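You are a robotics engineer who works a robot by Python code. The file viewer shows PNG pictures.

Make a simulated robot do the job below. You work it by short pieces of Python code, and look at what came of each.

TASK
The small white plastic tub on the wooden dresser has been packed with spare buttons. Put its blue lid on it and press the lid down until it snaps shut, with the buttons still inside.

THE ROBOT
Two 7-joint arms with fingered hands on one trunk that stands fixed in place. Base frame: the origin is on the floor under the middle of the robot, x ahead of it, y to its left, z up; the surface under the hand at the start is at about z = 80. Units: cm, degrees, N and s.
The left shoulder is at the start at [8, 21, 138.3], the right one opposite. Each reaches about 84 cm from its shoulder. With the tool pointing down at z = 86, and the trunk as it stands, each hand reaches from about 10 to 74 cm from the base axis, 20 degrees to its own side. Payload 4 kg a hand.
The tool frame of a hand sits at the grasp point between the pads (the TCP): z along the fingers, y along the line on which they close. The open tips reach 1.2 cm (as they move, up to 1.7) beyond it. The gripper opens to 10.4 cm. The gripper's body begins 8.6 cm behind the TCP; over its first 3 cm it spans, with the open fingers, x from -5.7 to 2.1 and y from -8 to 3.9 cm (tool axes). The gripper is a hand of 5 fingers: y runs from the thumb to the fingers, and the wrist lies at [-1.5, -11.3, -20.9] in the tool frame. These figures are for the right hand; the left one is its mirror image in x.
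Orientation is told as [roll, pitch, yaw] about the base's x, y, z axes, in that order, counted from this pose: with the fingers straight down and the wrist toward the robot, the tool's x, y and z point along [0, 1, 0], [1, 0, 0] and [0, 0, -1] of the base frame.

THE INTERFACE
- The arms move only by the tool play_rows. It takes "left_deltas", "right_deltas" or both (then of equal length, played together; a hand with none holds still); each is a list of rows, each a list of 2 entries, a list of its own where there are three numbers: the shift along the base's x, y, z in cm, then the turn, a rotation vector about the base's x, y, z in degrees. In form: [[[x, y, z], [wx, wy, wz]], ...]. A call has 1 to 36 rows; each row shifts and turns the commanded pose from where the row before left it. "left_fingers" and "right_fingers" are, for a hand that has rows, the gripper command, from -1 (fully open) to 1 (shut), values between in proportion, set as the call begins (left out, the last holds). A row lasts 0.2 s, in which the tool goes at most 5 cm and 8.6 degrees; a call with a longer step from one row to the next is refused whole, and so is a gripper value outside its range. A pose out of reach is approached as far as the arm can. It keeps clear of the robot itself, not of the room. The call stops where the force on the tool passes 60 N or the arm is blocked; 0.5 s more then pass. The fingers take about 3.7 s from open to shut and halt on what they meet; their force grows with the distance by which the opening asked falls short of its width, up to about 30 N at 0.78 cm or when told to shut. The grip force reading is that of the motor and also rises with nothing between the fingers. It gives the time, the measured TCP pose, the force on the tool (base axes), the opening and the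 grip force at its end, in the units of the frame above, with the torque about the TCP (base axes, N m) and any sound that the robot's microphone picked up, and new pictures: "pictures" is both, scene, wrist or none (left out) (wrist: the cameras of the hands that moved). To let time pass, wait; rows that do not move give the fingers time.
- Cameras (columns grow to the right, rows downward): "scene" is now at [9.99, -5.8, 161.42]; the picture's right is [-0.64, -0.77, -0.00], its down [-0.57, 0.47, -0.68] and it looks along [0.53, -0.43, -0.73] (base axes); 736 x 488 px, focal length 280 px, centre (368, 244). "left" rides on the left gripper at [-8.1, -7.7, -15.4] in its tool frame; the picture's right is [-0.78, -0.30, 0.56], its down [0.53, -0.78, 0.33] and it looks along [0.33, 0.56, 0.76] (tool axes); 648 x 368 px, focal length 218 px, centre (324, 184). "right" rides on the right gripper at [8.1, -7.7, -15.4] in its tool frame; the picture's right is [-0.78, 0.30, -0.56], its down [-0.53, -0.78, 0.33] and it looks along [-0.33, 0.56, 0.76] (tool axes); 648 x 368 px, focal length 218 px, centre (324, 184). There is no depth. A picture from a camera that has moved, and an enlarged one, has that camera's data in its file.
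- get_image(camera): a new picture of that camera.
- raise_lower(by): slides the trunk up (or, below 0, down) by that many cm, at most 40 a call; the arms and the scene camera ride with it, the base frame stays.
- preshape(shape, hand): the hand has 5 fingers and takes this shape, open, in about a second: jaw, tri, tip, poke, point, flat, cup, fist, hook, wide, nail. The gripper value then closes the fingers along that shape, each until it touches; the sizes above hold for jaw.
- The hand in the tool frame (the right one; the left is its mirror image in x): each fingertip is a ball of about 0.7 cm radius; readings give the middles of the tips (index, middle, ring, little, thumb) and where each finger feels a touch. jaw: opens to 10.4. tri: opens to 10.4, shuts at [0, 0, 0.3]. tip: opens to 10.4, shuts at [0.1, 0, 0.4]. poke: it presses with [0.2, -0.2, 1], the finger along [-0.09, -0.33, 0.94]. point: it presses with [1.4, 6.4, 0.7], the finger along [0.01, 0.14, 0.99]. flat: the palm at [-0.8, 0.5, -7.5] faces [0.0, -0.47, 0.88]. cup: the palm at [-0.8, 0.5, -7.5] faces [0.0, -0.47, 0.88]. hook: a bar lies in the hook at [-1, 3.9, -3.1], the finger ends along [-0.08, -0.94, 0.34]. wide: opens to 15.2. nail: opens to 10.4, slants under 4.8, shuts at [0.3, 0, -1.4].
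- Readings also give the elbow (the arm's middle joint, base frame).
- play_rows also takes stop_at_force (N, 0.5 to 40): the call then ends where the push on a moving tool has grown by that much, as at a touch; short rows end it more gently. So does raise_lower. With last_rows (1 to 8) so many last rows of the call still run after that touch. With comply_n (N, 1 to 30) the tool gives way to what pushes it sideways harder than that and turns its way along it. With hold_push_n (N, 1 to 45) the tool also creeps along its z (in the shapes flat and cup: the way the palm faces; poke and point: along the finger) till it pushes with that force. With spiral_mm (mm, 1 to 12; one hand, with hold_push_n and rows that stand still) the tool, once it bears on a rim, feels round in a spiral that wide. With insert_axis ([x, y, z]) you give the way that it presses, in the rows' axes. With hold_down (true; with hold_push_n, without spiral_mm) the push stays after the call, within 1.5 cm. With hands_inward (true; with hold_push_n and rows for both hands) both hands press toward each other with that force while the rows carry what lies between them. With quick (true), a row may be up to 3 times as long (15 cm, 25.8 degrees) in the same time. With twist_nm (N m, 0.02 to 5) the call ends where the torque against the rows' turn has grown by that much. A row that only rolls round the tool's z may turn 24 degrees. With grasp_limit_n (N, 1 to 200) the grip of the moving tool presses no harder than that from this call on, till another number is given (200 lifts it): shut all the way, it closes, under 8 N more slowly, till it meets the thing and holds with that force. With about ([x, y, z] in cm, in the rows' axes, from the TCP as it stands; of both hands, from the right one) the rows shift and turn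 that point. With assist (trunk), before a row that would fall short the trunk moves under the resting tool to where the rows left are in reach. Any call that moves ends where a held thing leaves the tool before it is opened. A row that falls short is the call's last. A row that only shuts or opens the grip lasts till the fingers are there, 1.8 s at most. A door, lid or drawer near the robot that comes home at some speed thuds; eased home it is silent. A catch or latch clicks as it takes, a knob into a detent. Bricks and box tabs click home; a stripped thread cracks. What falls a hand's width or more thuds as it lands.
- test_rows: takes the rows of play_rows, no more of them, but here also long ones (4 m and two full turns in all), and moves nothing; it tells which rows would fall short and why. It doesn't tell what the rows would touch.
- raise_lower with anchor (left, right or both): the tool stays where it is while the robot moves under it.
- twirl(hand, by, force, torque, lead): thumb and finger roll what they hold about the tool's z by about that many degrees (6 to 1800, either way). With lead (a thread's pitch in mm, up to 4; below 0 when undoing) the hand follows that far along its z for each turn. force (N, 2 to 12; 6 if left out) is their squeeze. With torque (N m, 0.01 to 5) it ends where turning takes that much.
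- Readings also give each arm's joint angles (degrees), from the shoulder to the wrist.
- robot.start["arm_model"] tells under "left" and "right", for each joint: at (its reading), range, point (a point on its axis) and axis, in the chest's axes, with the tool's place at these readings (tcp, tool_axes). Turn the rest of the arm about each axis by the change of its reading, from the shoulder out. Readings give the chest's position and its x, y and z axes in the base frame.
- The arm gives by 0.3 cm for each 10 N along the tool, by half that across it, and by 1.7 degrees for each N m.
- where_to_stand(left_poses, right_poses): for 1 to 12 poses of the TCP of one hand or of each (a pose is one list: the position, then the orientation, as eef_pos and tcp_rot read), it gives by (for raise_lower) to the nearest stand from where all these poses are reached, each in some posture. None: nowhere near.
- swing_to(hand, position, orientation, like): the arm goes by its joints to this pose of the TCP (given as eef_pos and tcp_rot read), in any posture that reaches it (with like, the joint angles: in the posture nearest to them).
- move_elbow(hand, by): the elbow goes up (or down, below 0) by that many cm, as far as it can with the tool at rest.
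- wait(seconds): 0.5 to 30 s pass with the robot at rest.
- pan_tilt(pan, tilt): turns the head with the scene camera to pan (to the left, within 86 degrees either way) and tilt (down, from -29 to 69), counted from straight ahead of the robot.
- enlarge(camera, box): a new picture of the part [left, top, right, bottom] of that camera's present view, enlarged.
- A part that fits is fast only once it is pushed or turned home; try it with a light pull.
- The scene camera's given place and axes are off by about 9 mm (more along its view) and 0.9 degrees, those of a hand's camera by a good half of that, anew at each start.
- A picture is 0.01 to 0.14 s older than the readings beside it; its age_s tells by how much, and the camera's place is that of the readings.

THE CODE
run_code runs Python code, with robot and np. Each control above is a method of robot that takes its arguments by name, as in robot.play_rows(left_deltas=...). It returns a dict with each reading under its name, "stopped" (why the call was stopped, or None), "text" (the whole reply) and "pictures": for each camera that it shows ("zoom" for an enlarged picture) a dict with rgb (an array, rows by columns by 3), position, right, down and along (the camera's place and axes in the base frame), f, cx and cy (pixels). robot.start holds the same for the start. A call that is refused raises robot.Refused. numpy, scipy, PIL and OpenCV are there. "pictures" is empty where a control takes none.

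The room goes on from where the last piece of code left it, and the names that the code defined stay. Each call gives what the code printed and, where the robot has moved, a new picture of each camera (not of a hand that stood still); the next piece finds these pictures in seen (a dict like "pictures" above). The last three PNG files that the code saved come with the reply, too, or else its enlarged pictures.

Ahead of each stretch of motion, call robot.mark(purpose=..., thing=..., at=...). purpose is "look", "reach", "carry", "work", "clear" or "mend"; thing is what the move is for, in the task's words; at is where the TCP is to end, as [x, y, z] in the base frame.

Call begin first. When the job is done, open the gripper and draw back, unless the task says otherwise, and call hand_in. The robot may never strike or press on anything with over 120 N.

Request:
begin()

```text
The code runs in /workdir/runs/start0.
time: 0.0
left_eef_pos: [47.08, -0.61, 109.38]
left_tcp_rot: [0.1, 0.1, 0.0]
left_contact_force: [0.6, -0.1, 0.9]
left_wrist_torque: [-0.01, 0.03, 0.0]
left_opening: 10.39
left_gripper_force: 0.0
left_shape: jaw
left_fingertips: [[-0.64, 5.8, 0.34], [1.09, 5.98, 0.37], [2.82, 6.01, -0.01], [4.25, 5.71, -1.85], [-0.01, -5.87, 0.17]]
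left_joint angles: [-31.8, 26.2, -5.0, 101.4, -19.1, -96.3, 29.4]
left_elbow: [17.92, 15.07, 110.44]
right_eef_pos: [16.64, -46.85, 109.87]
right_tcp_rot: [0.1, 0.0, 0.0]
right_contact_force: [-0.2, -0.2, 0.8]
right_wrist_torque: [0.0, 0.02, 0.0]
right_opening: 10.37
right_gripper_force: 0.0
right_shape: jaw
right_fingertips: [[0.61, 5.81, 0.3], [-1.09, 5.9, 0.42], [-2.82, 5.92, 0.01], [-4.29, 5.72, -1.94], [0.01, -5.88, 0.12]]
right_joint angles: [-24.4, -45.1, 100.8, 116.2, 79.3, -91.1, -46.2]
right_elbow: [-11.69, -28.15, 116.83]
trunk travel left (down, up): [-75.8, 8.2]
chest position: [0.14, -0.12, 138.26]
chest axes: [[1.0, 0.0, -0.001], [0.0, 1.0, 0.0012], [0.001, -0.0012, 1.0]]
head pan, tilt: [-39.4, 47.1]
at 0 s; pictures: scene, right, left
```

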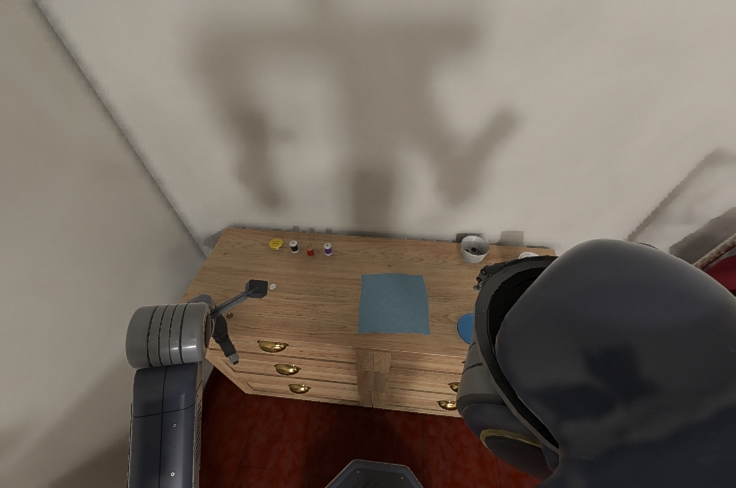

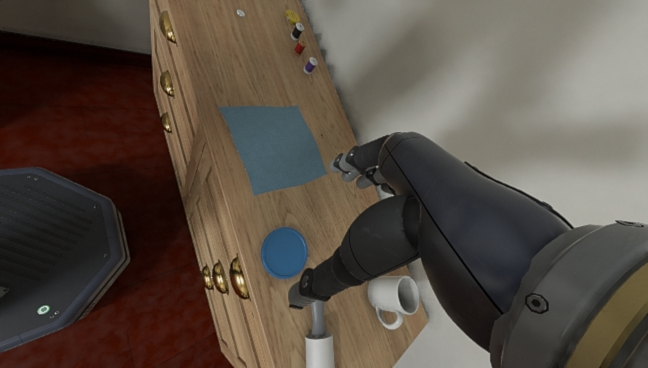

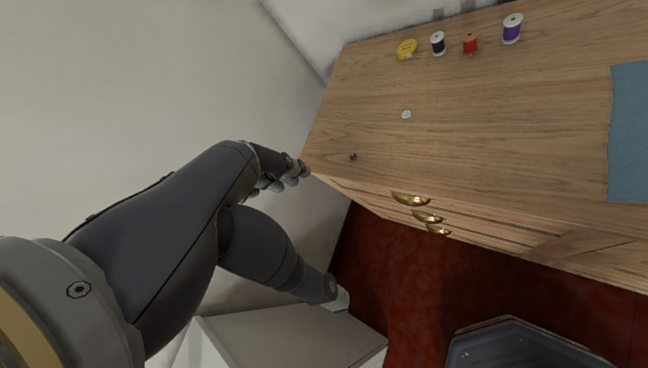

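```python
import json
print(robot.start.keys())
for k,p in robot.start['pictures'].items():
    print(k, {a:b for a,b in p.items() if a!='rgb'})
print(robot.start['arm_model'])
z1=robot.enlarge(camera='scene', box=[440,215,560,295])
z2=robot.enlarge(camera='scene', box=[410,280,530,360])
z3=robot.enlarge(camera='right', box=[240,160,460,368])
```

```text
dict_keys(['stopped', 'text', 'time', 'left_eef_pos', 'left_tcp_rot', 'left_contact_force', 'left_wrist_torque', 'left_opening', 'left_gripper_force', 'left_shape', 'left_fingertips', 'left_joint angles', 'left_elbow', 'right_eef_pos', 'right_tcp_rot', 'right_contact_force', 'right_wrist_torque', 'right_opening', 'right_gripper_force', 'right_shape', 'right_fingertips', 'right_joint angles', 'right_elbow', 'trunk travel left (down, up)', 'chest position', 'chest axes', 'head pan, tilt', 'pictures', 'arm_model'])
scene {'position': array([  9.99,  -5.8 , 161.42]), 'right': array([-6.350e-01, -7.725e-01, -3.000e-04]), 'down': array([-0.5663,  0.4657, -0.6801]), 'along': array([ 0.5255, -0.4317, -0.7331]), 'f': 279.8, 'cx': 368.0, 'cy': 244.0, 'age_s': 0.013}
right {'position': array([  8.87, -38.74, 125.36]), 'right': array([ 0.2959, -0.7775,  0.5549]), 'down': array([-0.7779, -0.5332, -0.3324]), 'along': array([ 0.5543, -0.3333, -0.7627]), 'f': 218.1, 'cx': 324.0, 'cy': 184.0, 'age_s': 0.026}
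left {'position': array([ 39.28,  -8.5 , 124.67]), 'right': array([-0.2973, -0.7745, -0.5583]), 'down': array([-0.7775,  0.5358, -0.3294]), 'along': array([ 0.5543,  0.3362, -0.7615]), 'f': 218.1, 'cx': 324.0, 'cy': 184.0, 'age_s': 0.019}
{'left': {'at': [-31.78, 26.21, -4.99, 101.37, -19.08, -96.27, 29.42], 'range': [[-107.0, 107.0], [-66.0, 124.0], [-147.0, 147.0], [2.0, 147.0], [-164.0, 164.0], [-115.0, 115.0], [-172.0, 172.0]], 'point': [[7.85, 21.17, 6.99], [7.86, 21.16, -0.01], [11.25, 19.06, -8.08], [17.73, 15.24, -27.79], [22.71, 11.23, -20.35], [35.46, 1.29, -7.92], [39.68, 1.29, -13.5]], 'axis': [[-0.001, 0.0012, 1.0], [-0.5266, -0.8501, 0.0005], [-0.3764, 0.2337, 0.8965], [-0.591, -0.8058, -0.0381], [-0.6253, 0.4874, -0.6095], [-0.3919, -0.8715, -0.2949], [-0.6025, 0.0009, 0.7981]], 'slides': [False, False, False, False, False, False, False], 'tcp': [46.83, -0.23, -28.83], 'tool_axes': [[-0.0001, 1.0, -0.0012], [1.0, 0.0001, 0.0009], [0.0009, -0.0012, -1.0]]}, 'right': {'at': [-24.36, -45.15, 100.78, 116.17, 79.31, -91.06, -46.24], 'range': [[-107.0, 107.0], [-66.0, 124.0], [-147.0, 147.0], [2.0, 147.0], [-164.0, 164.0], [-115.0, 115.0], [-172.0, 172.0]], 'point': [[7.85, -20.83, 7.04], [7.86, -20.84, 0.04], [2.06, -23.48, -6.31], [-12.06, -27.74, -21.39], [-5.97, -33.31, -16.1], [5.05, -48.05, -7.3], [9.27, -48.05, -12.89]], 'axis': [[0.001, -0.0012, -1.0], [0.4125, -0.911, 0.0015], [-0.6451, -0.2932, -0.7056], [-0.709, -0.1145, 0.6958], [0.5402, -0.7225, 0.4315], [-0.577, -0.6912, -0.4352], [0.6026, -0.0005, -0.7981]], 'slides': [False, False, False, False, False, False, False], 'tcp': [16.42, -46.56, -28.21], 'tool_axes': [[0.0008, 1.0, 0.0], [1.0, -0.0008, 0.0009], [0.0009, 0.0, -1.0]]}}
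at 0 s; pictures: 002_zoom.png, 003_zoom.png, 004_zoom.png
```

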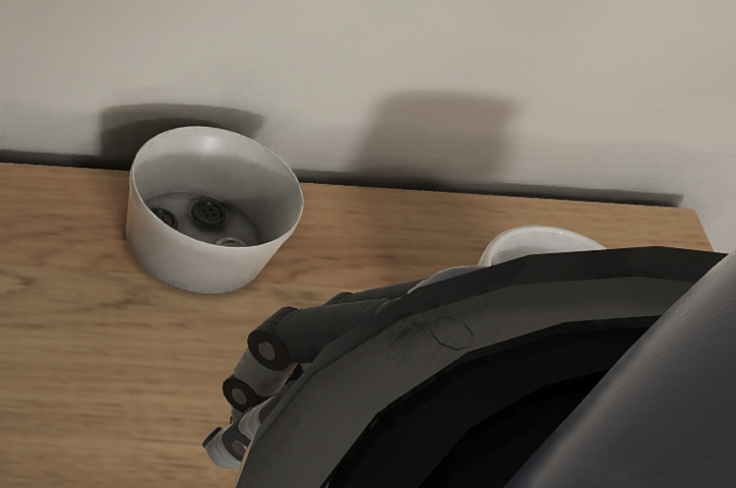

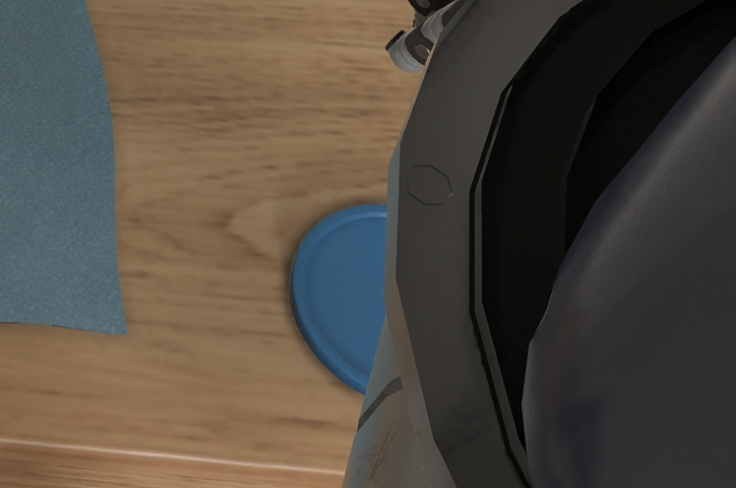

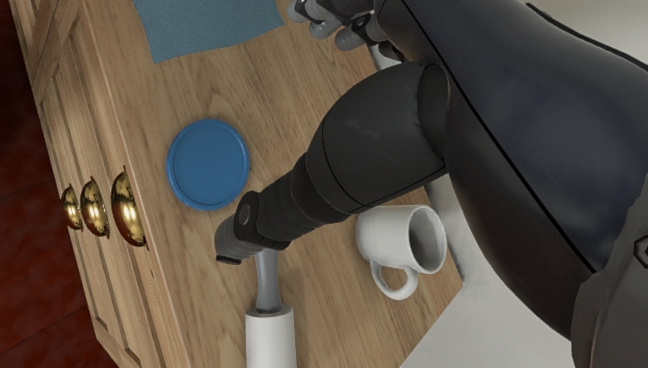

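```python
import cv2
from PIL import Image
def ray(p,u,v):
    d=np.array(p['along'])+np.array(p['right'])*(u-p['cx'])/p['f']+np.array(p['down'])*(v-p['cy'])/p['f']
    return np.array(p['position'],float), d/np.linalg.norm(d)
def onz(p,u,v,z):
    o,d=ray(p,u,v); return o+d*(z-o[2])/d[2]
def proj(p,X):
    d=np.array(X,float)-np.array(p['position']); zz=d@np.array(p['along'])
    return np.stack([p['cx']+p['f']*(d@np.array(p['right']))/zz, p['cy']+p['f']*(d@np.array(p['down']))/zz],-1)
def tri(obs):
    A=np.zeros((3,3));b=np.zeros(3)
    rs=[ray(*o) for o in obs]
    for o,d in rs:
        M=np.eye(3)-np.outer(d,d);A+=M;b+=M@o
    X=np.linalg.solve(A,b)
    return X,[np.linalg.norm(np.cross(X-o,d)) for o,d in rs]
np.set_printoptions(precision=2,suppress=True)
S=robot.start['pictures']['scene'];R=robot.start['pictures']['right'];L=robot.start['pictures']['left']
Z1=z1['pictures']['zoom'];Z2=z2['pictures']['zoom'];Z3=z3['pictures']['zoom']
for Z in (Z1,Z2,Z3): print({a:b for a,b in Z.items() if a!='rgb'}, Z['rgb'].shape)
print('cloth corner',tri([(Z2,126,334),(Z3,155,62)]))
print('white btn',tri([(S,273,287),(R,240.5,13),(L,406,114.5)]))
for z in (78,80,82):
    print(z,onz(Z3,208,165,z+1),onz(Z2,126,334,z),onz(Z3,155,62,z),onz(Z1,215,187,z+6))
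z4=robot.enlarge(camera='right', box=[240,215,340,290])
z5=robot.enlarge(camera='right', box=[320,130,440,230])
z6=robot.enlarge(camera='scene', box=[340,255,460,345])
```

```text
{'position': array([  9.99,  -5.8 , 161.42]), 'right': array([-0.64, -0.77, -0.  ]), 'down': array([-0.57,  0.47, -0.68]), 'along': array([ 0.53, -0.43, -0.73]), 'f': 1706.6, 'cx': -437.2, 'cy': 176.9, 'age_s': 0.013} (488, 736, 3)
{'position': array([  9.99,  -5.8 , 161.42]), 'right': array([-0.64, -0.77, -0.  ]), 'down': array([-0.57,  0.47, -0.68]), 'along': array([ 0.53, -0.43, -0.73]), 'f': 1706.6, 'cx': -254.2, 'cy': -219.6, 'age_s': 0.013} (488, 736, 3)
{'position': array([  8.87, -38.74, 125.36]), 'right': array([ 0.3 , -0.78,  0.55]), 'down': array([-0.78, -0.53, -0.33]), 'along': array([ 0.55, -0.33, -0.76]), 'f': 385.8, 'cx': 278.0, 'cy': 42.5, 'age_s': 0.026} (368, 648, 3)
cloth corner (array([ 26.95, -43.4 ,  83.03]), [np.float64(0.5729991814112068), np.float64(0.5729991814112001)])
white btn (array([ 73.35, -15.06,  81.28]), [np.float64(0.6205171546436351), np.float64(0.262000933554067), np.float64(0.4967522266856349)])
78 [ 21.   -56.04  79.  ] [ 27.51 -45.4   78.  ] [ 29.7 -44.3  78. ] [ 39.34 -81.85  84.  ]
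80 [ 20.48 -55.29  81.  ] [ 27.09 -44.45  80.  ] [ 28.82 -44.07  80.  ] [ 38.58 -79.88  86.  ]
82 [ 19.96 -54.55  83.  ] [ 26.67 -43.5   82.  ] [ 27.94 -43.83  82.  ] [ 37.82 -77.92  88.  ]
at 0 s; pictures: 005_zoom.png, 006_zoom.png, 007_zoom.png
```

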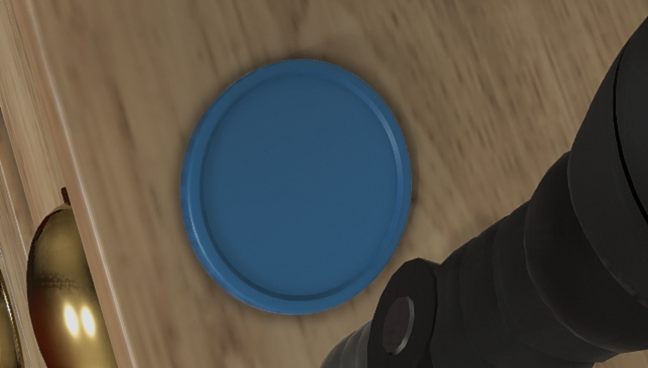

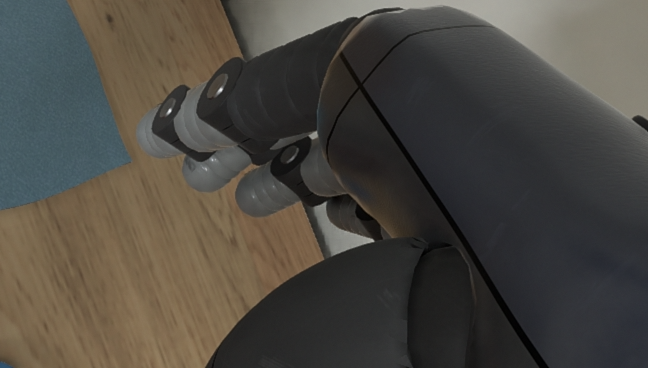

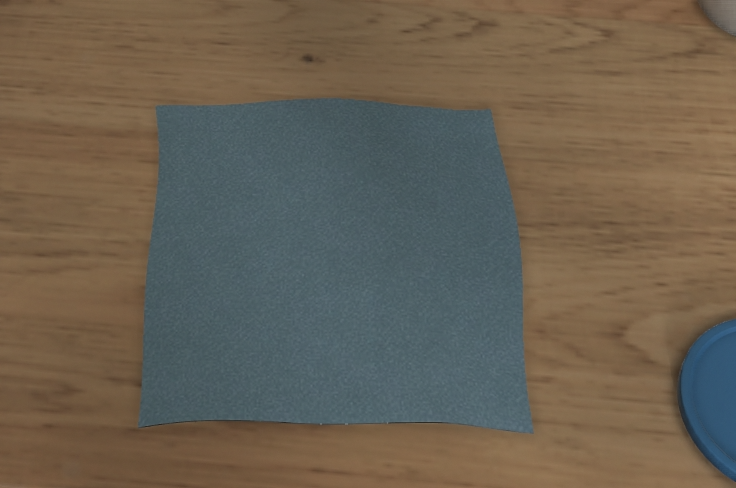

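```python
Z4=z4['pictures']['zoom'];Z5=z5['pictures']['zoom'];Z6=z6['pictures']['zoom']
Z7=robot.enlarge(camera='right', box=[190,95,360,200])['pictures']['zoom']
Z8=robot.enlarge(camera='right', box=[210,0,350,85])['pictures']['zoom']
Z9=robot.enlarge(camera='scene', box=[215,225,350,325])['pictures']['zoom']
def bluemask(rgb):
    r,g,b=[rgb[...,i].astype(int) for i in range(3)]
    return ((b>r+12)&(b>g+5)).astype(np.uint8)
m=bluemask(Z4['rgb'])
cs,_=cv2.findContours(m,cv2.RETR_EXTERNAL,cv2.CHAIN_APPROX_NONE)
c=max(cs,key=cv2.contourArea)[:,0,:]
def fitc(P):
    A=np.c_[2*P[:,0],2*P[:,1],np.ones(len(P))];s=np.linalg.lstsq(A,(P[:,:2]**2).sum(1),rcond=None)[0]
    r=np.sqrt(s[2]+s[0]**2+s[1]**2);return s[:2],r,np.std(np.linalg.norm(P[:,:2]-s[:2],axis=1))
for z in (80,81,82):
    print(z,fitc(np.array([onz(Z4,u+.5,v+.5,z) for u,v in c])))
lidc0=c
```

```text
80 (array([ 21.09, -55.86]), np.float64(5.408363023533378), np.float64(0.05355474021231306))
81 (array([ 20.82, -55.48]), np.float64(5.289131034478508), np.float64(0.05237408015472232))
82 (array([ 20.55, -55.1 ]), np.float64(5.169899045424238), np.float64(0.05119342009713178))
at 0 s; pictures: 008_zoom.png, 009_zoom.png, 010_zoom.png
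```

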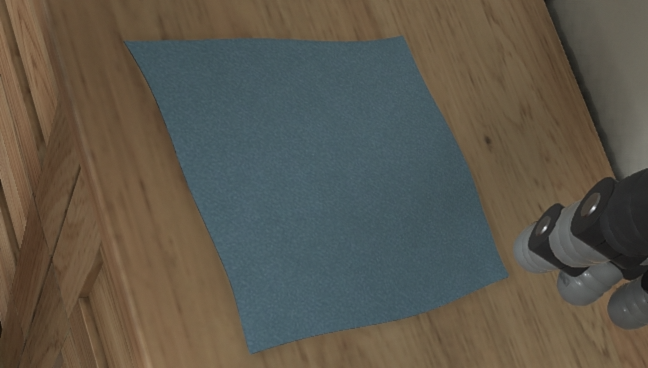

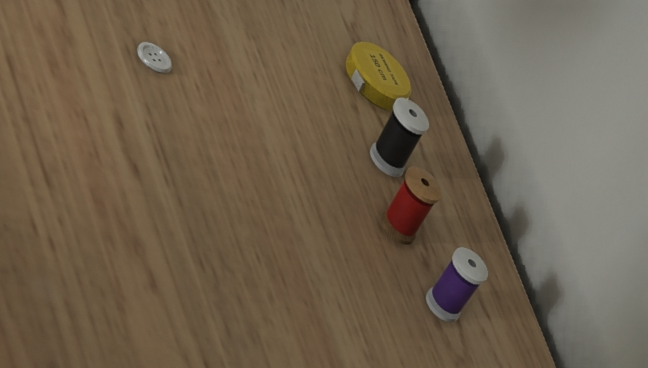

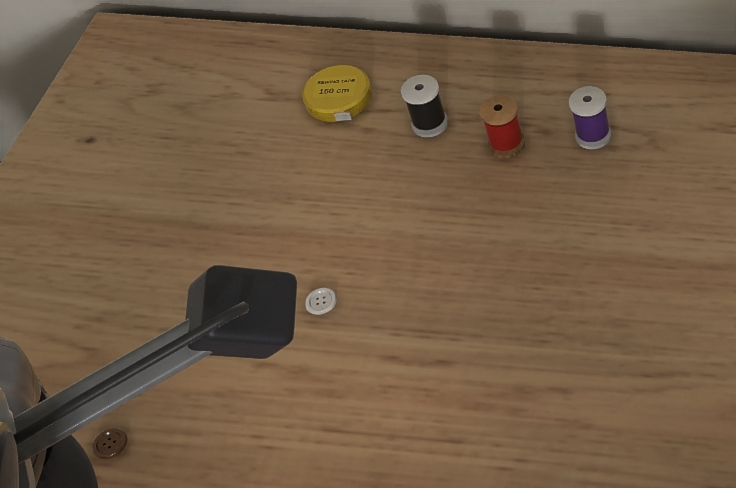

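```python
Z10=robot.enlarge(camera='left', box=[330,0,560,170])['pictures']['zoom']
Z11=robot.enlarge(camera='left', box=[460,40,648,220])['pictures']['zoom']
print(Z10['rgb'].shape,Z11['rgb'].shape)
```

```text
(368, 648, 3) (368, 648, 3)
at 0 s; pictures: 011_zoom.png, 012_zoom.png
```

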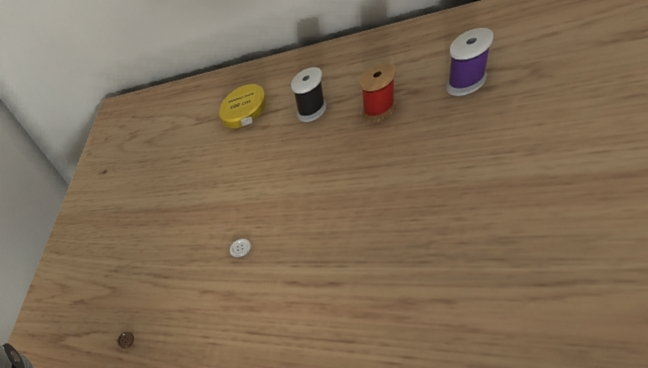

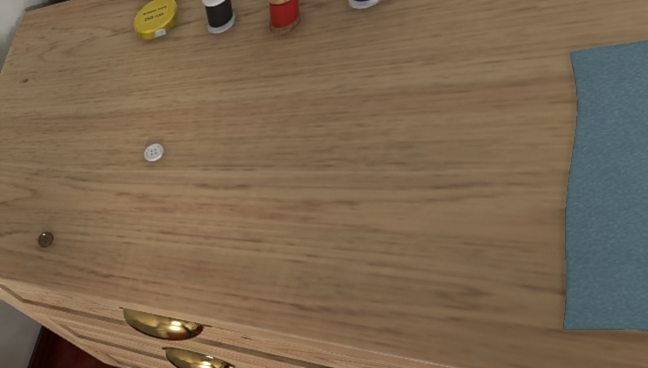

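```python
from scipy.optimize import least_squares
from scipy.spatial.transform import Rotation as Rot
def corr(p,e):
    B=np.stack([p['right'],p['down'],p['along']],1).astype(float)
    U,_,Vt=np.linalg.svd(B);B=U@Vt
    q=dict(p);q['position']=np.array(p['position'])+B@e[:3]
    B2=B@Rot.from_rotvec(np.radians(e[3:6])).as_matrix()
    q['right'],q['down'],q['along']=B2.T
    return q
pts={
 'wb':([('s',Z9,320.5,300.5),('r',Z8,154.5,57),('l',Z10,240,247.7)],0.25),
 'bb':([('s',Z9,110,442.5),('l',Z10,125.5,339.5)],0.25),
 'c1':([('s',Z6,139,427),('r',Z7,124,41.5),('l',Z11,564,329)],0.1),
 'c2':([('s',Z6,156,105),('r',Z7,403,37),('l',Z11,571,53)],0.1),
 'c3':([('s',Z6,492,109),('r',Z7,508.5,275.5)],0.1),
 'c4':([('s',Z6,533.5,434),('r',Z7,250.5,353)],0.1),
 'knot':([('s',Z6,307.5,58.5),('r',Z7,488,141)],0),
 'knot2':([('s',Z9,89,140),('l',Z10,104,172)],0),
 'sp1':([('s',Z9,419.5,87),('r',Z8,413,113),('l',Z10,306,78.5)],None),
 'sp2':([('s',Z9,498,107.5),('r',Z8,425,182),('l',Z10,377,74)],None),
 'sp3':([('s',Z9,587.5,98),('r',Z8,472,263),('l',Z10,471.5,41)],None),
}
def ba(pts,verbose=True):
    names=list(pts)
    X0=np.array([tri([o[1:] for o in pts[n][0]])[0] for n in names])
    def res(x):
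        E={'s':x[0:6],'r':x[6:12],'l':x[12:18]};zt=x[18];X=x[19:].reshape(-1,3);r=[]
        r+=list(E['s']/[.5,.5,.8,.55,.55,.55])+list(E['r']/[.3,.3,.4,.3,.3,.3])+list(E['l']/[.3,.3,.4,.3,.3,.3])+[(zt-80)/1.5]
        for n,Xi in zip(names,X):
            for cam,p,u,v in pts[n][0]:
                r+=list((proj(corr(p,E[cam]),Xi)-[u,v])/1.2)
            if pts[n][1] is not None: r.append((Xi[2]-zt-pts[n][1])/0.1)
        return np.array(r)
    s=least_squares(res,np.r_[np.zeros(18),80,X0.ravel()])
    x=s.x;C=np.linalg.inv(s.jac.T@s.jac)
    if verbose:
        print('cost',s.cost,'zt',x[18],np.sqrt(C[18,18]));print(x[:18].reshape(3,6))
        for n,Xi in zip(names,x[19:].reshape(-1,3)):print(n,Xi)
    return {'s':x[0:6],'r':x[6:12],'l':x[12:18]},x[18]
E,zt=ba(pts)
for h in (0.5,1.0):
    print(fitc(np.array([onz(corr(Z4,E['r']),u+.5,v+.5,zt+h) for u,v in lidc0])))
Z12=robot.enlarge(camera='scene', box=[450,230,500,268])['pictures']['zoom']
print({a:b for a,b in Z12.items() if a!='rgb'})
```

```text
cost 7.36383164756453 zt 79.74791060479824 0.5758340860765543
[[ 0.11 -0.3   0.9   0.04 -0.6   0.25]
 [-0.16  0.13 -0.16 -0.3   0.14  0.02]
 [-0.12 -0.07 -0.   -0.11  0.23 -0.34]]
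wb [ 74.92 -15.03  80.04]
bb [73.52  0.72 80.  ]
c1 [ 42.58 -27.35  79.85]
c2 [ 59.57 -41.97  79.81]
c3 [ 45.2  -58.78  79.87]
c4 [ 28.26 -44.16  79.84]
knot [ 56.17 -52.46  79.71]
knot2 [101.    -7.76  79.75]
sp1 [ 84.95 -29.47  84.2 ]
sp2 [ 79.23 -33.06  84.18]
sp3 [ 75.65 -38.84  84.14]
(array([ 20.61, -55.86]), np.float64(5.3829626025487185), np.float64(0.05382241324275672))
(array([ 20.47, -55.67]), np.float64(5.3232890550278364), np.float64(0.05322575772581189))
{'position': array([  9.99,  -5.8 , 161.42]), 'right': array([-0.64, -0.77, -0.  ]), 'down': array([-0.57,  0.47, -0.68]), 'along': array([ 0.53, -0.43, -0.73]), 'f': 3592.7, 'cx': -1006.1, 'cy': 179.8, 'age_s': 0.013}
at 0 s; pictures: 013_zoom.png
```

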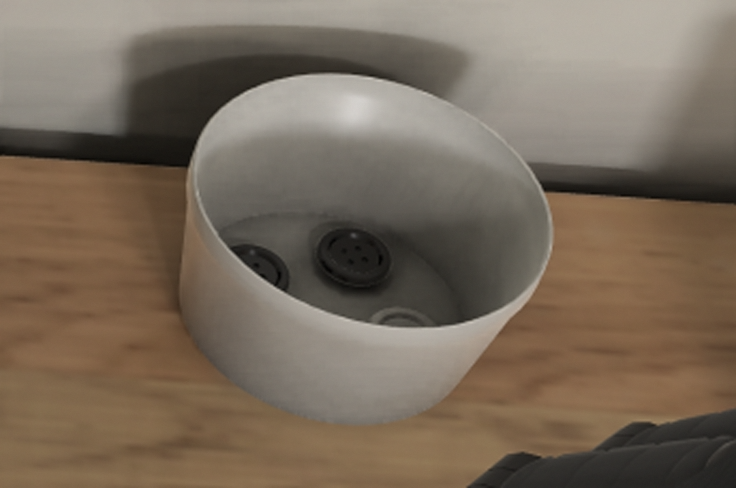

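```python
rim=[(190,170),(205,127),(250,89),(300,74),(340,73),(400,84),(460,111),(510,151),(543,194),(553,235),(545,272),(520,300),(480,321),(430,329),(370,325),(310,307),(260,280),(220,243),(197,205)]
bot=[(180,310),(190,338),(215,367),(250,393),(290,413),(330,422),(370,424),(410,418),(435,405)]
Pc=corr(Z12,E['s'])
for h in (4,5,6,7):
    print(h,fitc(np.array([onz(Pc,u,v,zt+h) for u,v in rim])))
print('bot',fitc(np.array([onz(Pc,u,v,zt) for u,v in bot])))
Sc=corr(S,E['s'])
print('back edge',onz(corr(Z1,E['s']),0,162,zt),onz(corr(Z1,E['s']),690,209,zt),onz(corr(Z9,E['s']),97,13,zt))
print('front edge',onz(corr(Z2,E['s']),0,438,zt),onz(corr(Z2,E['s']),340,470,zt))
print('mug',onz(corr(Z3,E['r']),385,235,zt+2),onz(corr(Z3,E['r']),428,240,zt+9.5),onz(corr(Z1,E['s']),540,260,zt+9.5))
print('roller',onz(corr(Z3,E['r']),266,252,zt+1.5),onz(corr(Z3,E['r']),268,310,zt+2),onz(corr(Z3,E['r']),270,367,zt+2))
```

```text
4 (array([ 40.59, -81.36]), np.float64(5.048960813320704), np.float64(0.04828028230217884))
5 (array([ 40.2 , -80.39]), np.float64(4.983571740663533), np.float64(0.04765500454619159))
6 (array([ 39.81, -79.42]), np.float64(4.918182668004034), np.float64(0.04702972679020907))
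7 (array([ 39.42, -78.45]), np.float64(4.852793595346236), np.float64(0.04640444903422462))
bot (array([ 40.17, -80.35]), np.float64(4.25111560854557), np.float64(0.02234675831882995))
back edge [ 52.39 -76.18  79.75] [  21.86 -106.45   79.75] [115.03 -13.58  79.75]
front edge [ 28.62 -35.66  79.75] [ 17.39 -46.91  79.75]
mug [ 22.35 -84.83  81.75] [ 22.05 -84.7   89.25] [ 23.88 -84.9   89.25]
roller [ 14.06 -66.34  81.25] [  8.72 -68.4   81.75] [  3.99 -70.53  81.75]
at 0 s; pictures: none, as the robot has not moved
```

```python
n=np.array([0.707,-0.707,0]);tub=np.array([40.2,-80.4,zt+5])
for nm,obs in {'sh1':[('s',Z9,430,3),('r',Z8,497,140),('l',Z10,308,18)],'sh2':[('s',Z9,507,12),('r',Z8,520,207),('l',Z10,375,0)],'sh3':[('s',Z9,589,14),('r',Z8,553,275)]}.items():
    X,e=tri([(corr(p,E[c]),u,v) for c,p,u,v in obs]);print(nm,X,np.round(e,2),(X-tub)@n)
print('edge',(np.array([52.39,-76.18,0])-tub)@n,(np.array([115.03,-13.58,0])-tub)@n)
for yaw in (-70,-85,-100,-110):
    r=robot.where_to_stand(right_poses=[[20.5,-55.7,81,0,0,yaw],[20.5,-55.7,92,0,0,yaw],[40.2,-80.4,92,0,0,yaw],[40.2,-80.4,84,0,0,yaw]])
    print(yaw,r['text'])
Z13=robot.enlarge(camera='right', box=[255,222,315,283])['pictures']['zoom']
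Z14=robot.enlarge(camera='scene', box=[445,308,490,348])['pictures']['zoom']
```

```text
sh1 [ 94.31 -35.17  82.66] [0.18 0.21 0.04] 6.278435613760107
sh2 [ 89.49 -39.63  82.49] [0.17 0.26 0.15] 6.026407632975231
sh3 [ 84.41 -44.56  82.92] [0.17 0.17] 5.91558564155002
edge 5.63479 5.663069999999995
-70 by: -30.0
-85 by: -30.0
-100 by: None
-110 by: None
at 0 s; pictures: scene, 018_zoom.png, 019_zoom.png
```

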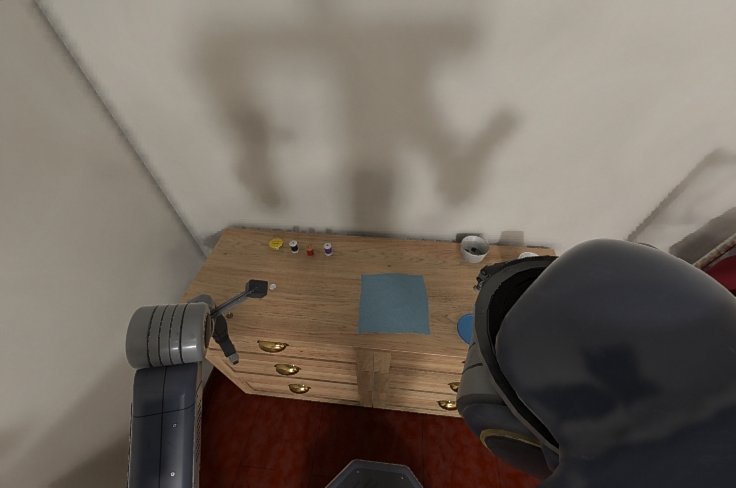

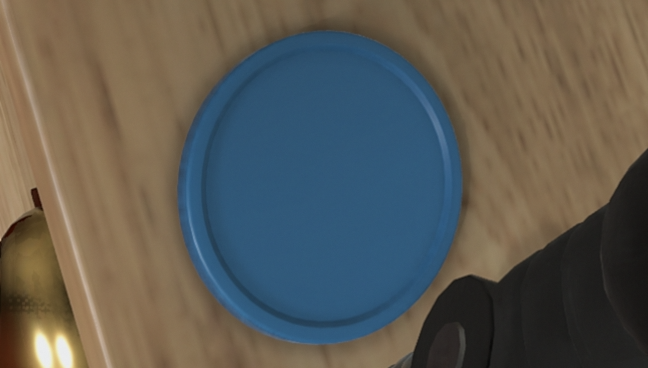

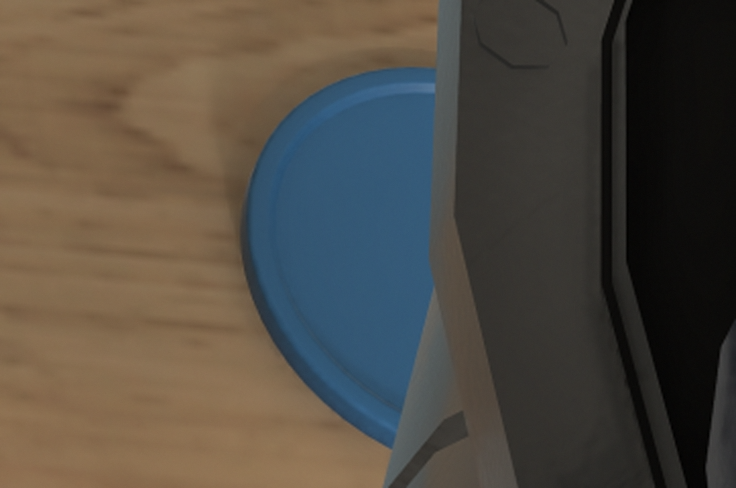

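```python
AM=robot.start['arm_model']['right']
def fk(q,AM=AM):
    Rm=np.eye(3);t=np.zeros(3);P=[]
    for a,p,q0,qi in zip(AM['axis'],AM['point'],AM['at'],q):
        a=np.array(a);p=np.array(p);P.append(Rm@p+t)
        Ri=Rot.from_rotvec(a/np.linalg.norm(a)*np.radians(qi-q0)).as_matrix()
        t=t+Rm@(p-Ri@p);Rm=Rm@Ri
    return Rm@np.array(AM['tcp'])+t, Rm@np.array(AM['tool_axes']).T, np.array(P)
B0=np.array([[0,1,0],[1,0,0],[0,0,-1.]]).T
def Rtool(rpy): return Rot.from_euler('xyz',rpy,degrees=True).as_matrix()@B0
def rpy_of(Rm): return Rot.from_matrix(Rm@B0.T).as_euler('xyz',degrees=True)
p,Rm,P=fk(AM['at']);print(p,P,[np.linalg.norm(P[i]-P[j]) for i,j in((1,3),(3,5),(1,5))], Rm.T@(P[5]-p),Rm.T@(P[6]-p))
for q4 in (2,10,20,30,40,50,60):
    q=list(AM['at']);q[3]=q4;P=fk(q)[2];print(q4,np.linalg.norm(P[5]-P[1]))
sh=np.array([8,-20.96])
for yaw in (-45,-60,-70,-80,-85,-90,-95,-100,-110,-120,-135,0,20,45):
    Rm=Rtool([0,0,yaw]);w=tub+Rm@[-1.5,-11.3,-20.9]
    print(yaw,'wrist dist',round(np.linalg.norm(w[:2]-sh),1),'cam n',round((Rm@[8.1,-7.7,-15.4])@n,1),'index n',round((Rm@[0.9,6.0,0])@n+0.7,1),'mid',round((Rm@[-0.8,6.0,0])@n+0.7,1))
for yaw in (-90,-95,-100,-105,-110):
  for z in (85,90):
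    print(yaw,z,robot.where_to_stand(right_poses=[[40.2,-80.4,z,0,0,yaw]])['text'])
```

```text
[ 16.42 -46.56 -28.21] [[  7.85 -20.83   7.04]
 [  7.86 -20.84   0.04]
 [  2.06 -23.48  -6.31]
 [-12.06 -27.74 -21.39]
 [ -5.97 -33.31 -16.1 ]
 [  5.05 -48.05  -7.3 ]
 [  9.27 -48.05 -12.89]] [np.float64(30.060959731851543), np.float64(30.062872450915265), np.float64(28.322355128060938)] [ -1.5  -11.35 -20.92] [ -1.5   -7.14 -15.33]
2 59.91196553942014
10 59.41424306674585
20 58.38545521709753
30 56.9123187997132
40 55.00604527227873
50 52.681142527443775
60 49.95530447900583
-45 wrist dist 57.4 cam n -7.7 index n 6.7 mid 6.7
-60 wrist dist 56.4 cam n -5.3 index n 6.7 mid 6.3
-70 wrist dist 56.2 cam n -3.6 index n 6.5 mid 5.8
-80 wrist dist 56.4 cam n -1.7 index n 6.1 mid 5.2
-85 wrist dist 56.7 cam n -0.7 index n 5.9 mid 4.8
-90 wrist dist 57.1 cam n 0.3 index n 5.6 mid 4.4
-95 wrist dist 57.6 cam n 1.3 index n 5.2 mid 3.9
-100 wrist dist 58.1 cam n 2.2 index n 4.9 mid 3.5
-110 wrist dist 59.5 cam n 4.1 index n 4.1 mid 2.5
-120 wrist dist 61.1 cam n 5.8 index n 3.1 mid 1.5
-135 wrist dist 63.8 cam n 8.1 index n 1.6 mid -0.1
0 wrist dist 64.4 cam n -11.2 index n 4.3 mid 5.5
20 wrist dist 68.4 cam n -10.6 index n 2.4 mid 4.0
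45 wrist dist 73.0 cam n -8.1 index n -0.2 mid 1.5
-90 85 by: None
-90 90 by: None
-95 85 by: None
-95 90 by: None
-100 85 by: None
-100 90 by: None
-105 85 by: None
-105 90 by: None
-110 85 by: None
-110 90 by: None
at 0 s; pictures: scene
```

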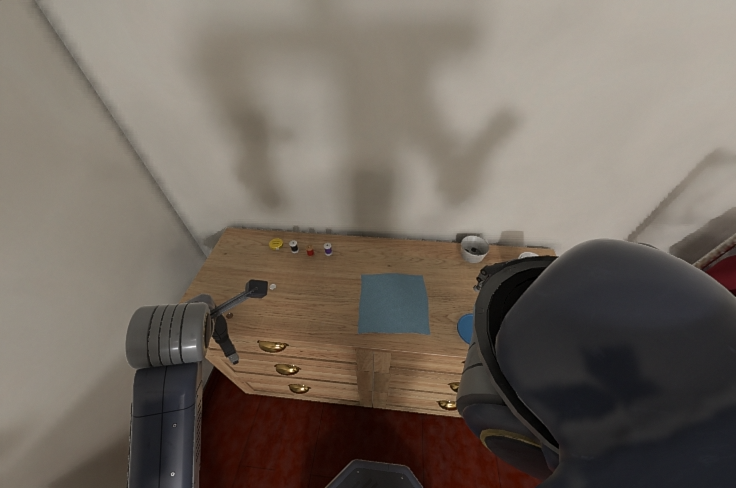

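```python
def show(r,h='right'):
    print('\n'.join(l for l in r['text'].split('\n') if not l.startswith('left' if h=='right' else 'right')))
robot.mark(purpose='reach',thing='white plastic tub',at=[37.2,-76.4,84.0])
r=robot.raise_lower(by=-20);show(r)
r=robot.preshape(shape='tip',hand='right');show(r)
last=r
```

```text
time: 3.0
right_eef_pos: [16.65, -46.82, 89.87]
right_tcp_rot: [0.2, 0.0, -0.1]
right_contact_force: [-0.1, 0.3, -0.2]
right_wrist_torque: [0.02, 0.01, 0.0]
right_opening: 10.37
right_gripper_force: 0.0
right_shape: jaw
right_fingertips: [[0.61, 5.81, 0.3], [-1.09, 5.9, 0.42], [-2.82, 5.92, 0.01], [-4.29, 5.72, -1.94], [0.01, -5.88, 0.12]]
right_joint angles: [-24.6, -45.2, 100.9, 116.1, 79.3, -91.1, -46.1]
right_elbow: [-11.9, -28.44, 97.0]
trunk travel left (down, up): [-55.8, 28.2]
chest position: [0.01, -0.23, 118.27]
chest axes: [[1.0, 0.0, -0.0009], [0.0, 1.0, 0.0011], [0.0009, -0.0011, 1.0]]
head pan, tilt: [-39.4, 47.1]
time: 3.9
right_eef_pos: [16.66, -46.84, 89.82]
right_tcp_rot: [0.2, 0.0, -0.1]
right_contact_force: [-0.2, -0.9, 0.5]
right_wrist_torque: [-0.04, 0.0, -0.03]
right_opening: 9.8
right_gripper_force: 0.0
right_shape: tip
right_fingertips: [[-0.03, 5.74, 0.24], [-0.87, -0.42, -4.14], [-2.55, -0.76, -5.04], [-3.64, -1.11, -5.57], [0.01, -5.88, 0.12]]
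right_joint angles: [-24.6, -45.2, 100.9, 116.1, 79.3, -91.1, -46.1]
right_elbow: [-12.01, -27.87, 96.84]
trunk travel left (down, up): [-55.8, 28.2]
chest position: [0.01, -0.24, 118.27]
chest axes: [[1.0, 0.0, -0.001], [0.0, 1.0, 0.0012], [0.001, -0.0012, 1.0]]
head pan, tilt: [-39.4, 47.1]
at 4 s; pictures: scene, right, left
```

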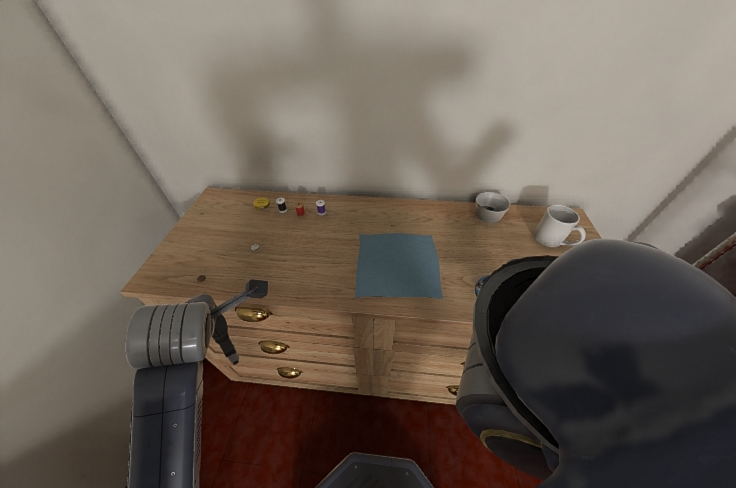

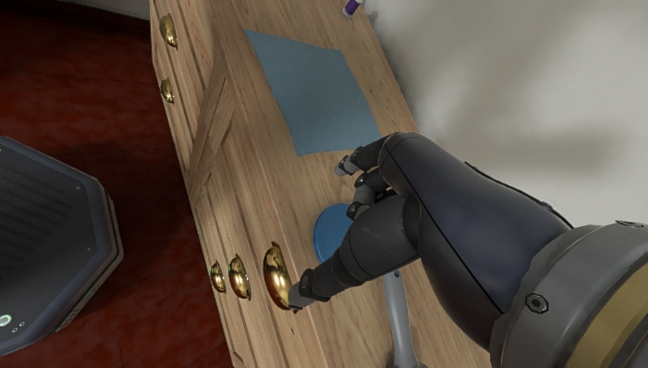

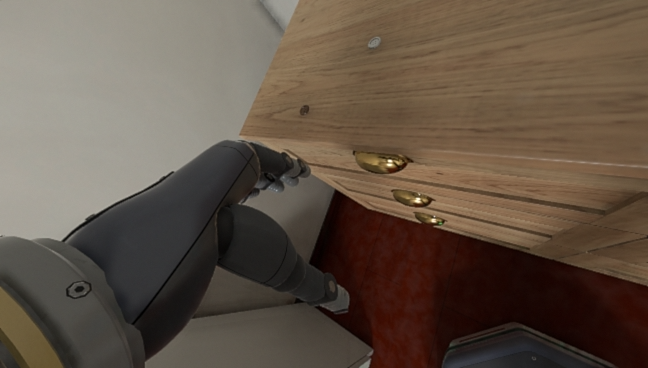

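```python
seen1=dict(seen)
def zoom(cam,box): return robot.enlarge(camera=cam,box=box)['pictures']['zoom']
Y1=zoom('scene',[462,182,522,228])
Y2=zoom('right',[290,195,380,270])
Y3=zoom('right',[230,15,400,165])
Y4=zoom('scene',[345,215,460,305])
for i,Y in enumerate((Y1,Y2)): Image.fromarray(Y['rgb']).save(f'y{i}.png')
im=np.zeros((368+488,736,3),np.uint8);im[:368,:648]=Y3['rgb'];im[368:]=Y4['rgb'];Image.fromarray(im).save('y2.png')
```

```text
at 8 s; pictures: y0.png, y1.png, y2.png
```

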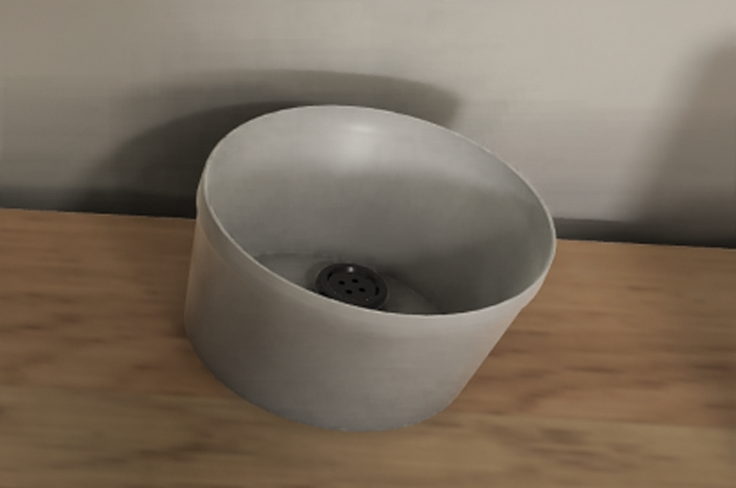

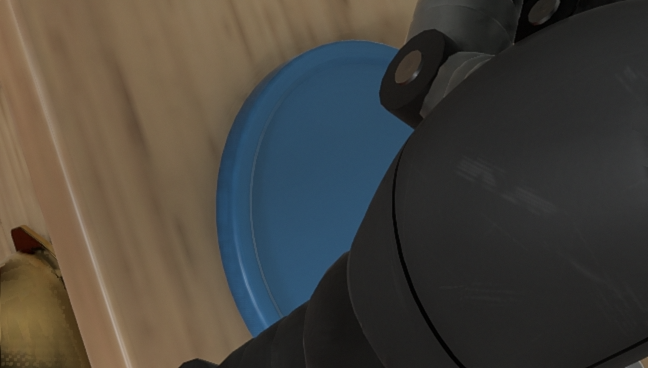

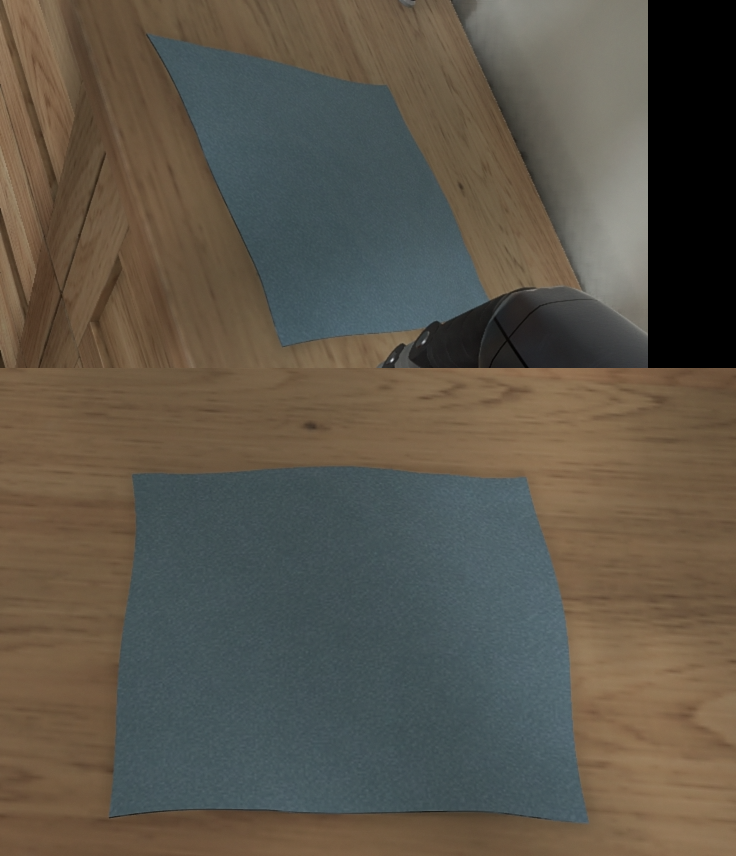

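```python
pts['c1'][0].extend([('r',Y3,146.5,34),('s',Y4,109,817-368)])
pts['c2'][0].extend([('r',Y3,387,85.5),('s',Y4,133,474.5-368)])
pts['c3'][0].extend([('s',Y4,526.5,477.5-368)])
pts['c4'][0].extend([('r',Y3,282,346.5),('s',Y4,588.5,824-368)])
pts['knot'][0].extend([('r',Y3,461,186),('s',Y4,310,426-368)])
E,zt=ba(pts)
rim2=[(202,185),(212,152),(245,124),(290,108),(335,105),(400,113),(460,134),(510,167),(545,208),(555,242),(548,270),(525,293),(485,310),(440,316),(380,312),(320,298),(265,272),(225,238),(206,207)]
bot2=[(184,325),(192,350),(220,380),(260,407),(310,425),(360,432),(405,428),(435,417)]
for Pz,ri,bo in ((Z12,rim,bot),(Y1,rim2,bot2)):
    Pc=corr(Pz,E['s'])
    for h in (4.5,5,5.5):
        print(h,fitc(np.array([onz(Pc,u,v,zt+h) for u,v in ri])))
    print('bot',fitc(np.array([onz(Pc,u,v,zt) for u,v in bo])))
from scipy.spatial.transform import Slerp
def rows_for(poses):
    out=[]
    for (p0,R0),(p1,R1) in zip(poses[:-1],poses[1:]):
        out.append([[float(a) for a in p1-p0],[float(a) for a in Rot.from_matrix(R1@R0.T).as_rotvec(degrees=True)]])
    return out
def bez(ctrl,t):
    c=[np.array(a,float) for a in ctrl]
    while len(c)>1: c=[a*(1-t)+b*t for a,b in zip(c[:-1],c[1:])]
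    return c[0]
def path(r,ctrl,rpy,N,ease=0.6):
    p0=np.array(r['right_eef_pos']);R0=Rtool(r['right_tcp_rot']);R1=Rtool(rpy)
    sl=Slerp([0,1],Rot.from_matrix([R0,R1]))
    ts=np.linspace(0,1,N+1);ts=np.clip((1-ease)*ts+ease*(3*ts**2-2*ts**3),0,1)
    rows=rows_for([(bez([p0]+list(ctrl),t),sl(t).as_matrix()) for t in ts])
    print('max step',round(max(np.linalg.norm(a[0]) for a in rows),2),round(max(np.linalg.norm(a[1]) for a in rows),2))
    return rows
rows=path(last,[[30,-64,92],[36.9,-76.0,92],[37.2,-76.4,88.5]],[0,0,-55],15)
print(robot.test_rows(right_deltas=rows)['text'])
```

```text
cost 10.277517500968276 zt 80.67844407125071 0.27145369117638185
[[ 0.18 -0.48  1.51 -0.13 -0.56  0.2 ]
 [-0.33 -0.05 -0.09 -0.15  0.2   0.02]
 [ 0.01 -0.03 -0.31 -0.16  0.38 -0.3 ]]
wb [ 73.89 -15.18  80.97]
bb [72.53  0.29 80.93]
c1 [ 42.17 -27.3   80.76]
c2 [ 58.82 -41.63  80.77]
c3 [ 44.71 -58.15  80.81]
c4 [ 28.07 -43.84  80.78]
knot [ 55.5  -51.93  80.63]
knot2 [99.41 -8.04 80.68]
sp1 [ 83.69 -29.34  85.08]
sp2 [ 78.1  -32.87  85.04]
sp3 [ 74.59 -38.54  85.01]
4.5 (array([ 39.99, -79.8 ]), np.float64(4.917461077403542), np.float64(0.047146934186774514))
5 (array([ 39.79, -79.32]), np.float64(4.884877025526143), np.float64(0.04683452944676085))
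5.5 (array([ 39.6 , -78.83]), np.float64(4.852292973649467), np.float64(0.046522124706741656))
bot (array([ 39.8 , -79.37]), np.float64(4.18078328182551), np.float64(0.021954955544310702))
4.5 (array([ 40.07, -80.03]), np.float64(4.934044742160286), np.float64(0.03700625750540107))
5 (array([ 39.81, -79.37]), np.float64(4.889568347906322), np.float64(0.03667267623796443))
5.5 (array([ 39.54, -78.71]), np.float64(4.845091953652061), np.float64(0.03633909497052644))
bot (array([ 39.75, -79.41]), np.float64(4.189761958617586), np.float64(0.017758615141082405))
max step 4.03 4.75
every row is in reach
right fingertips at the last pose, as now bent (base frame): [[40.4, -81.0, 88.5], [36.1, -76.4, 93.4], [34.6, -77.1, 94.2], [33.7, -77.7, 94.9], [33.6, -71.3, 88.5]]
at 10 s; pictures: scene
```

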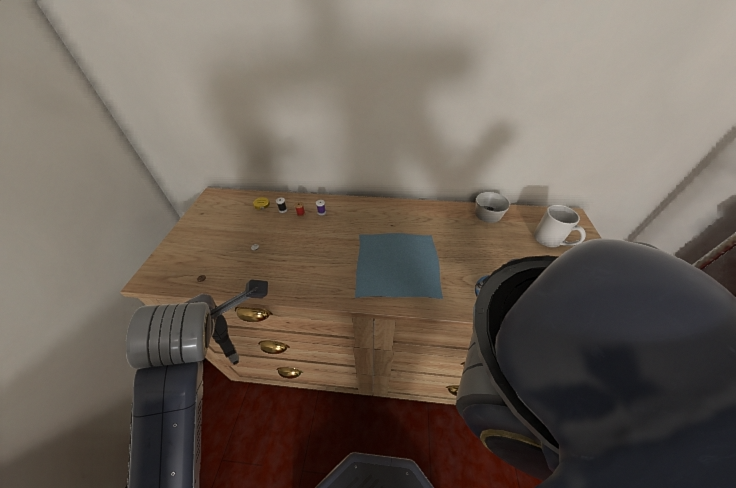

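```python
robot.mark(purpose='reach',thing='white plastic tub',at=[37.1,-75.6,84.2])
rows=path(last,[[30,-64,92],[36.8,-75.2,92.5],[37.1,-75.6,89]],[0,0,-55],15)
r=robot.play_rows(right_deltas=rows,right_fingers=0.3);show(r);last=r
```

```text
max step 3.97 4.75
time: 14.8
right_eef_pos: [36.92, -75.3, 89.08]
right_tcp_rot: [-0.1, 0.3, -54.7]
right_contact_force: [0.4, 0.1, 0.0]
right_wrist_torque: [0.0, 0.01, 0.01]
right_opening: 3.6
right_gripper_force: 0.0
right_shape: tip
right_fingertips: [[-0.02, 2.45, 0.33], [-0.89, -0.45, -4.79], [-2.47, -0.8, -5.52], [-3.64, -0.8, -6.19], [0.01, -2.56, 0.26]]
right_joint angles: [-90.8, -64.4, 122.0, 56.1, 43.3, -62.8, 12.1]
right_elbow: [6.53, -47.59, 104.72]
right joints allow a turn about the tool's z of: [50.0, -30.0]
trunk travel left (down, up): [-55.8, 28.2]
chest position: [0.28, -0.18, 118.34]
chest axes: [[1.0, 0.0, -0.0017], [0.0, 1.0, 0.002], [0.0017, -0.002, 1.0]]
head pan, tilt: [-39.4, 47.1]
at 15 s; pictures: scene, right
```

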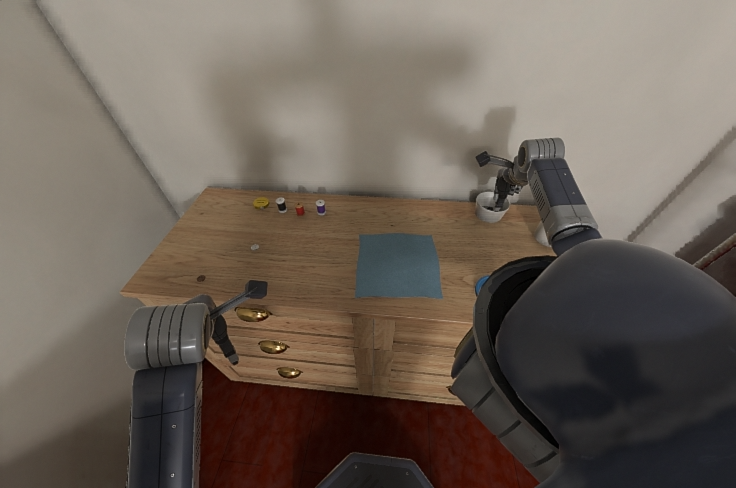

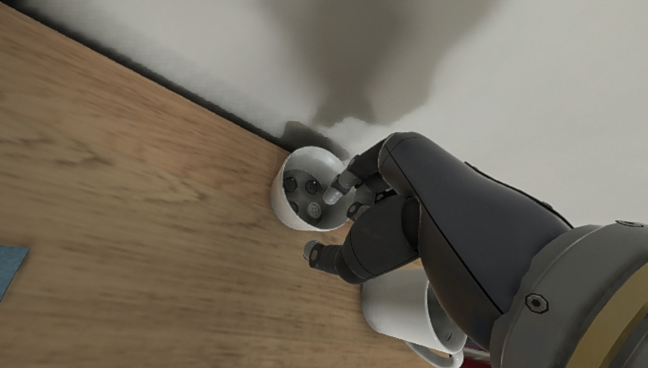

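```python
seen2=dict(seen);pose2=last
W1=zoom('right',[250,138,400,272])
W2=zoom('scene',[462,172,532,228])
W3=zoom('right',[0,120,200,320])
Pc=corr(W1,E['r'])
def tips(r): return np.array(r['right_eef_pos'])+np.array(r['right_fingertips'])@Rtool(r['right_tcp_rot']).T
print(proj(Pc,tips(last)), proj(corr(W2,E['s']),tips(last)))
```

```text
[[340.63 173.83]
 [452.27 230.42]
 [514.95 266.76]
 [567.76 284.05]
 [294.05 312.42]] [[363.65 231.24]
 [448.94 160.55]
 [511.8  155.54]
 [560.4  143.36]
 [368.53 322.16]]
at 15 s; pictures: 043_zoom.png, 044_zoom.png, 045_zoom.png
```

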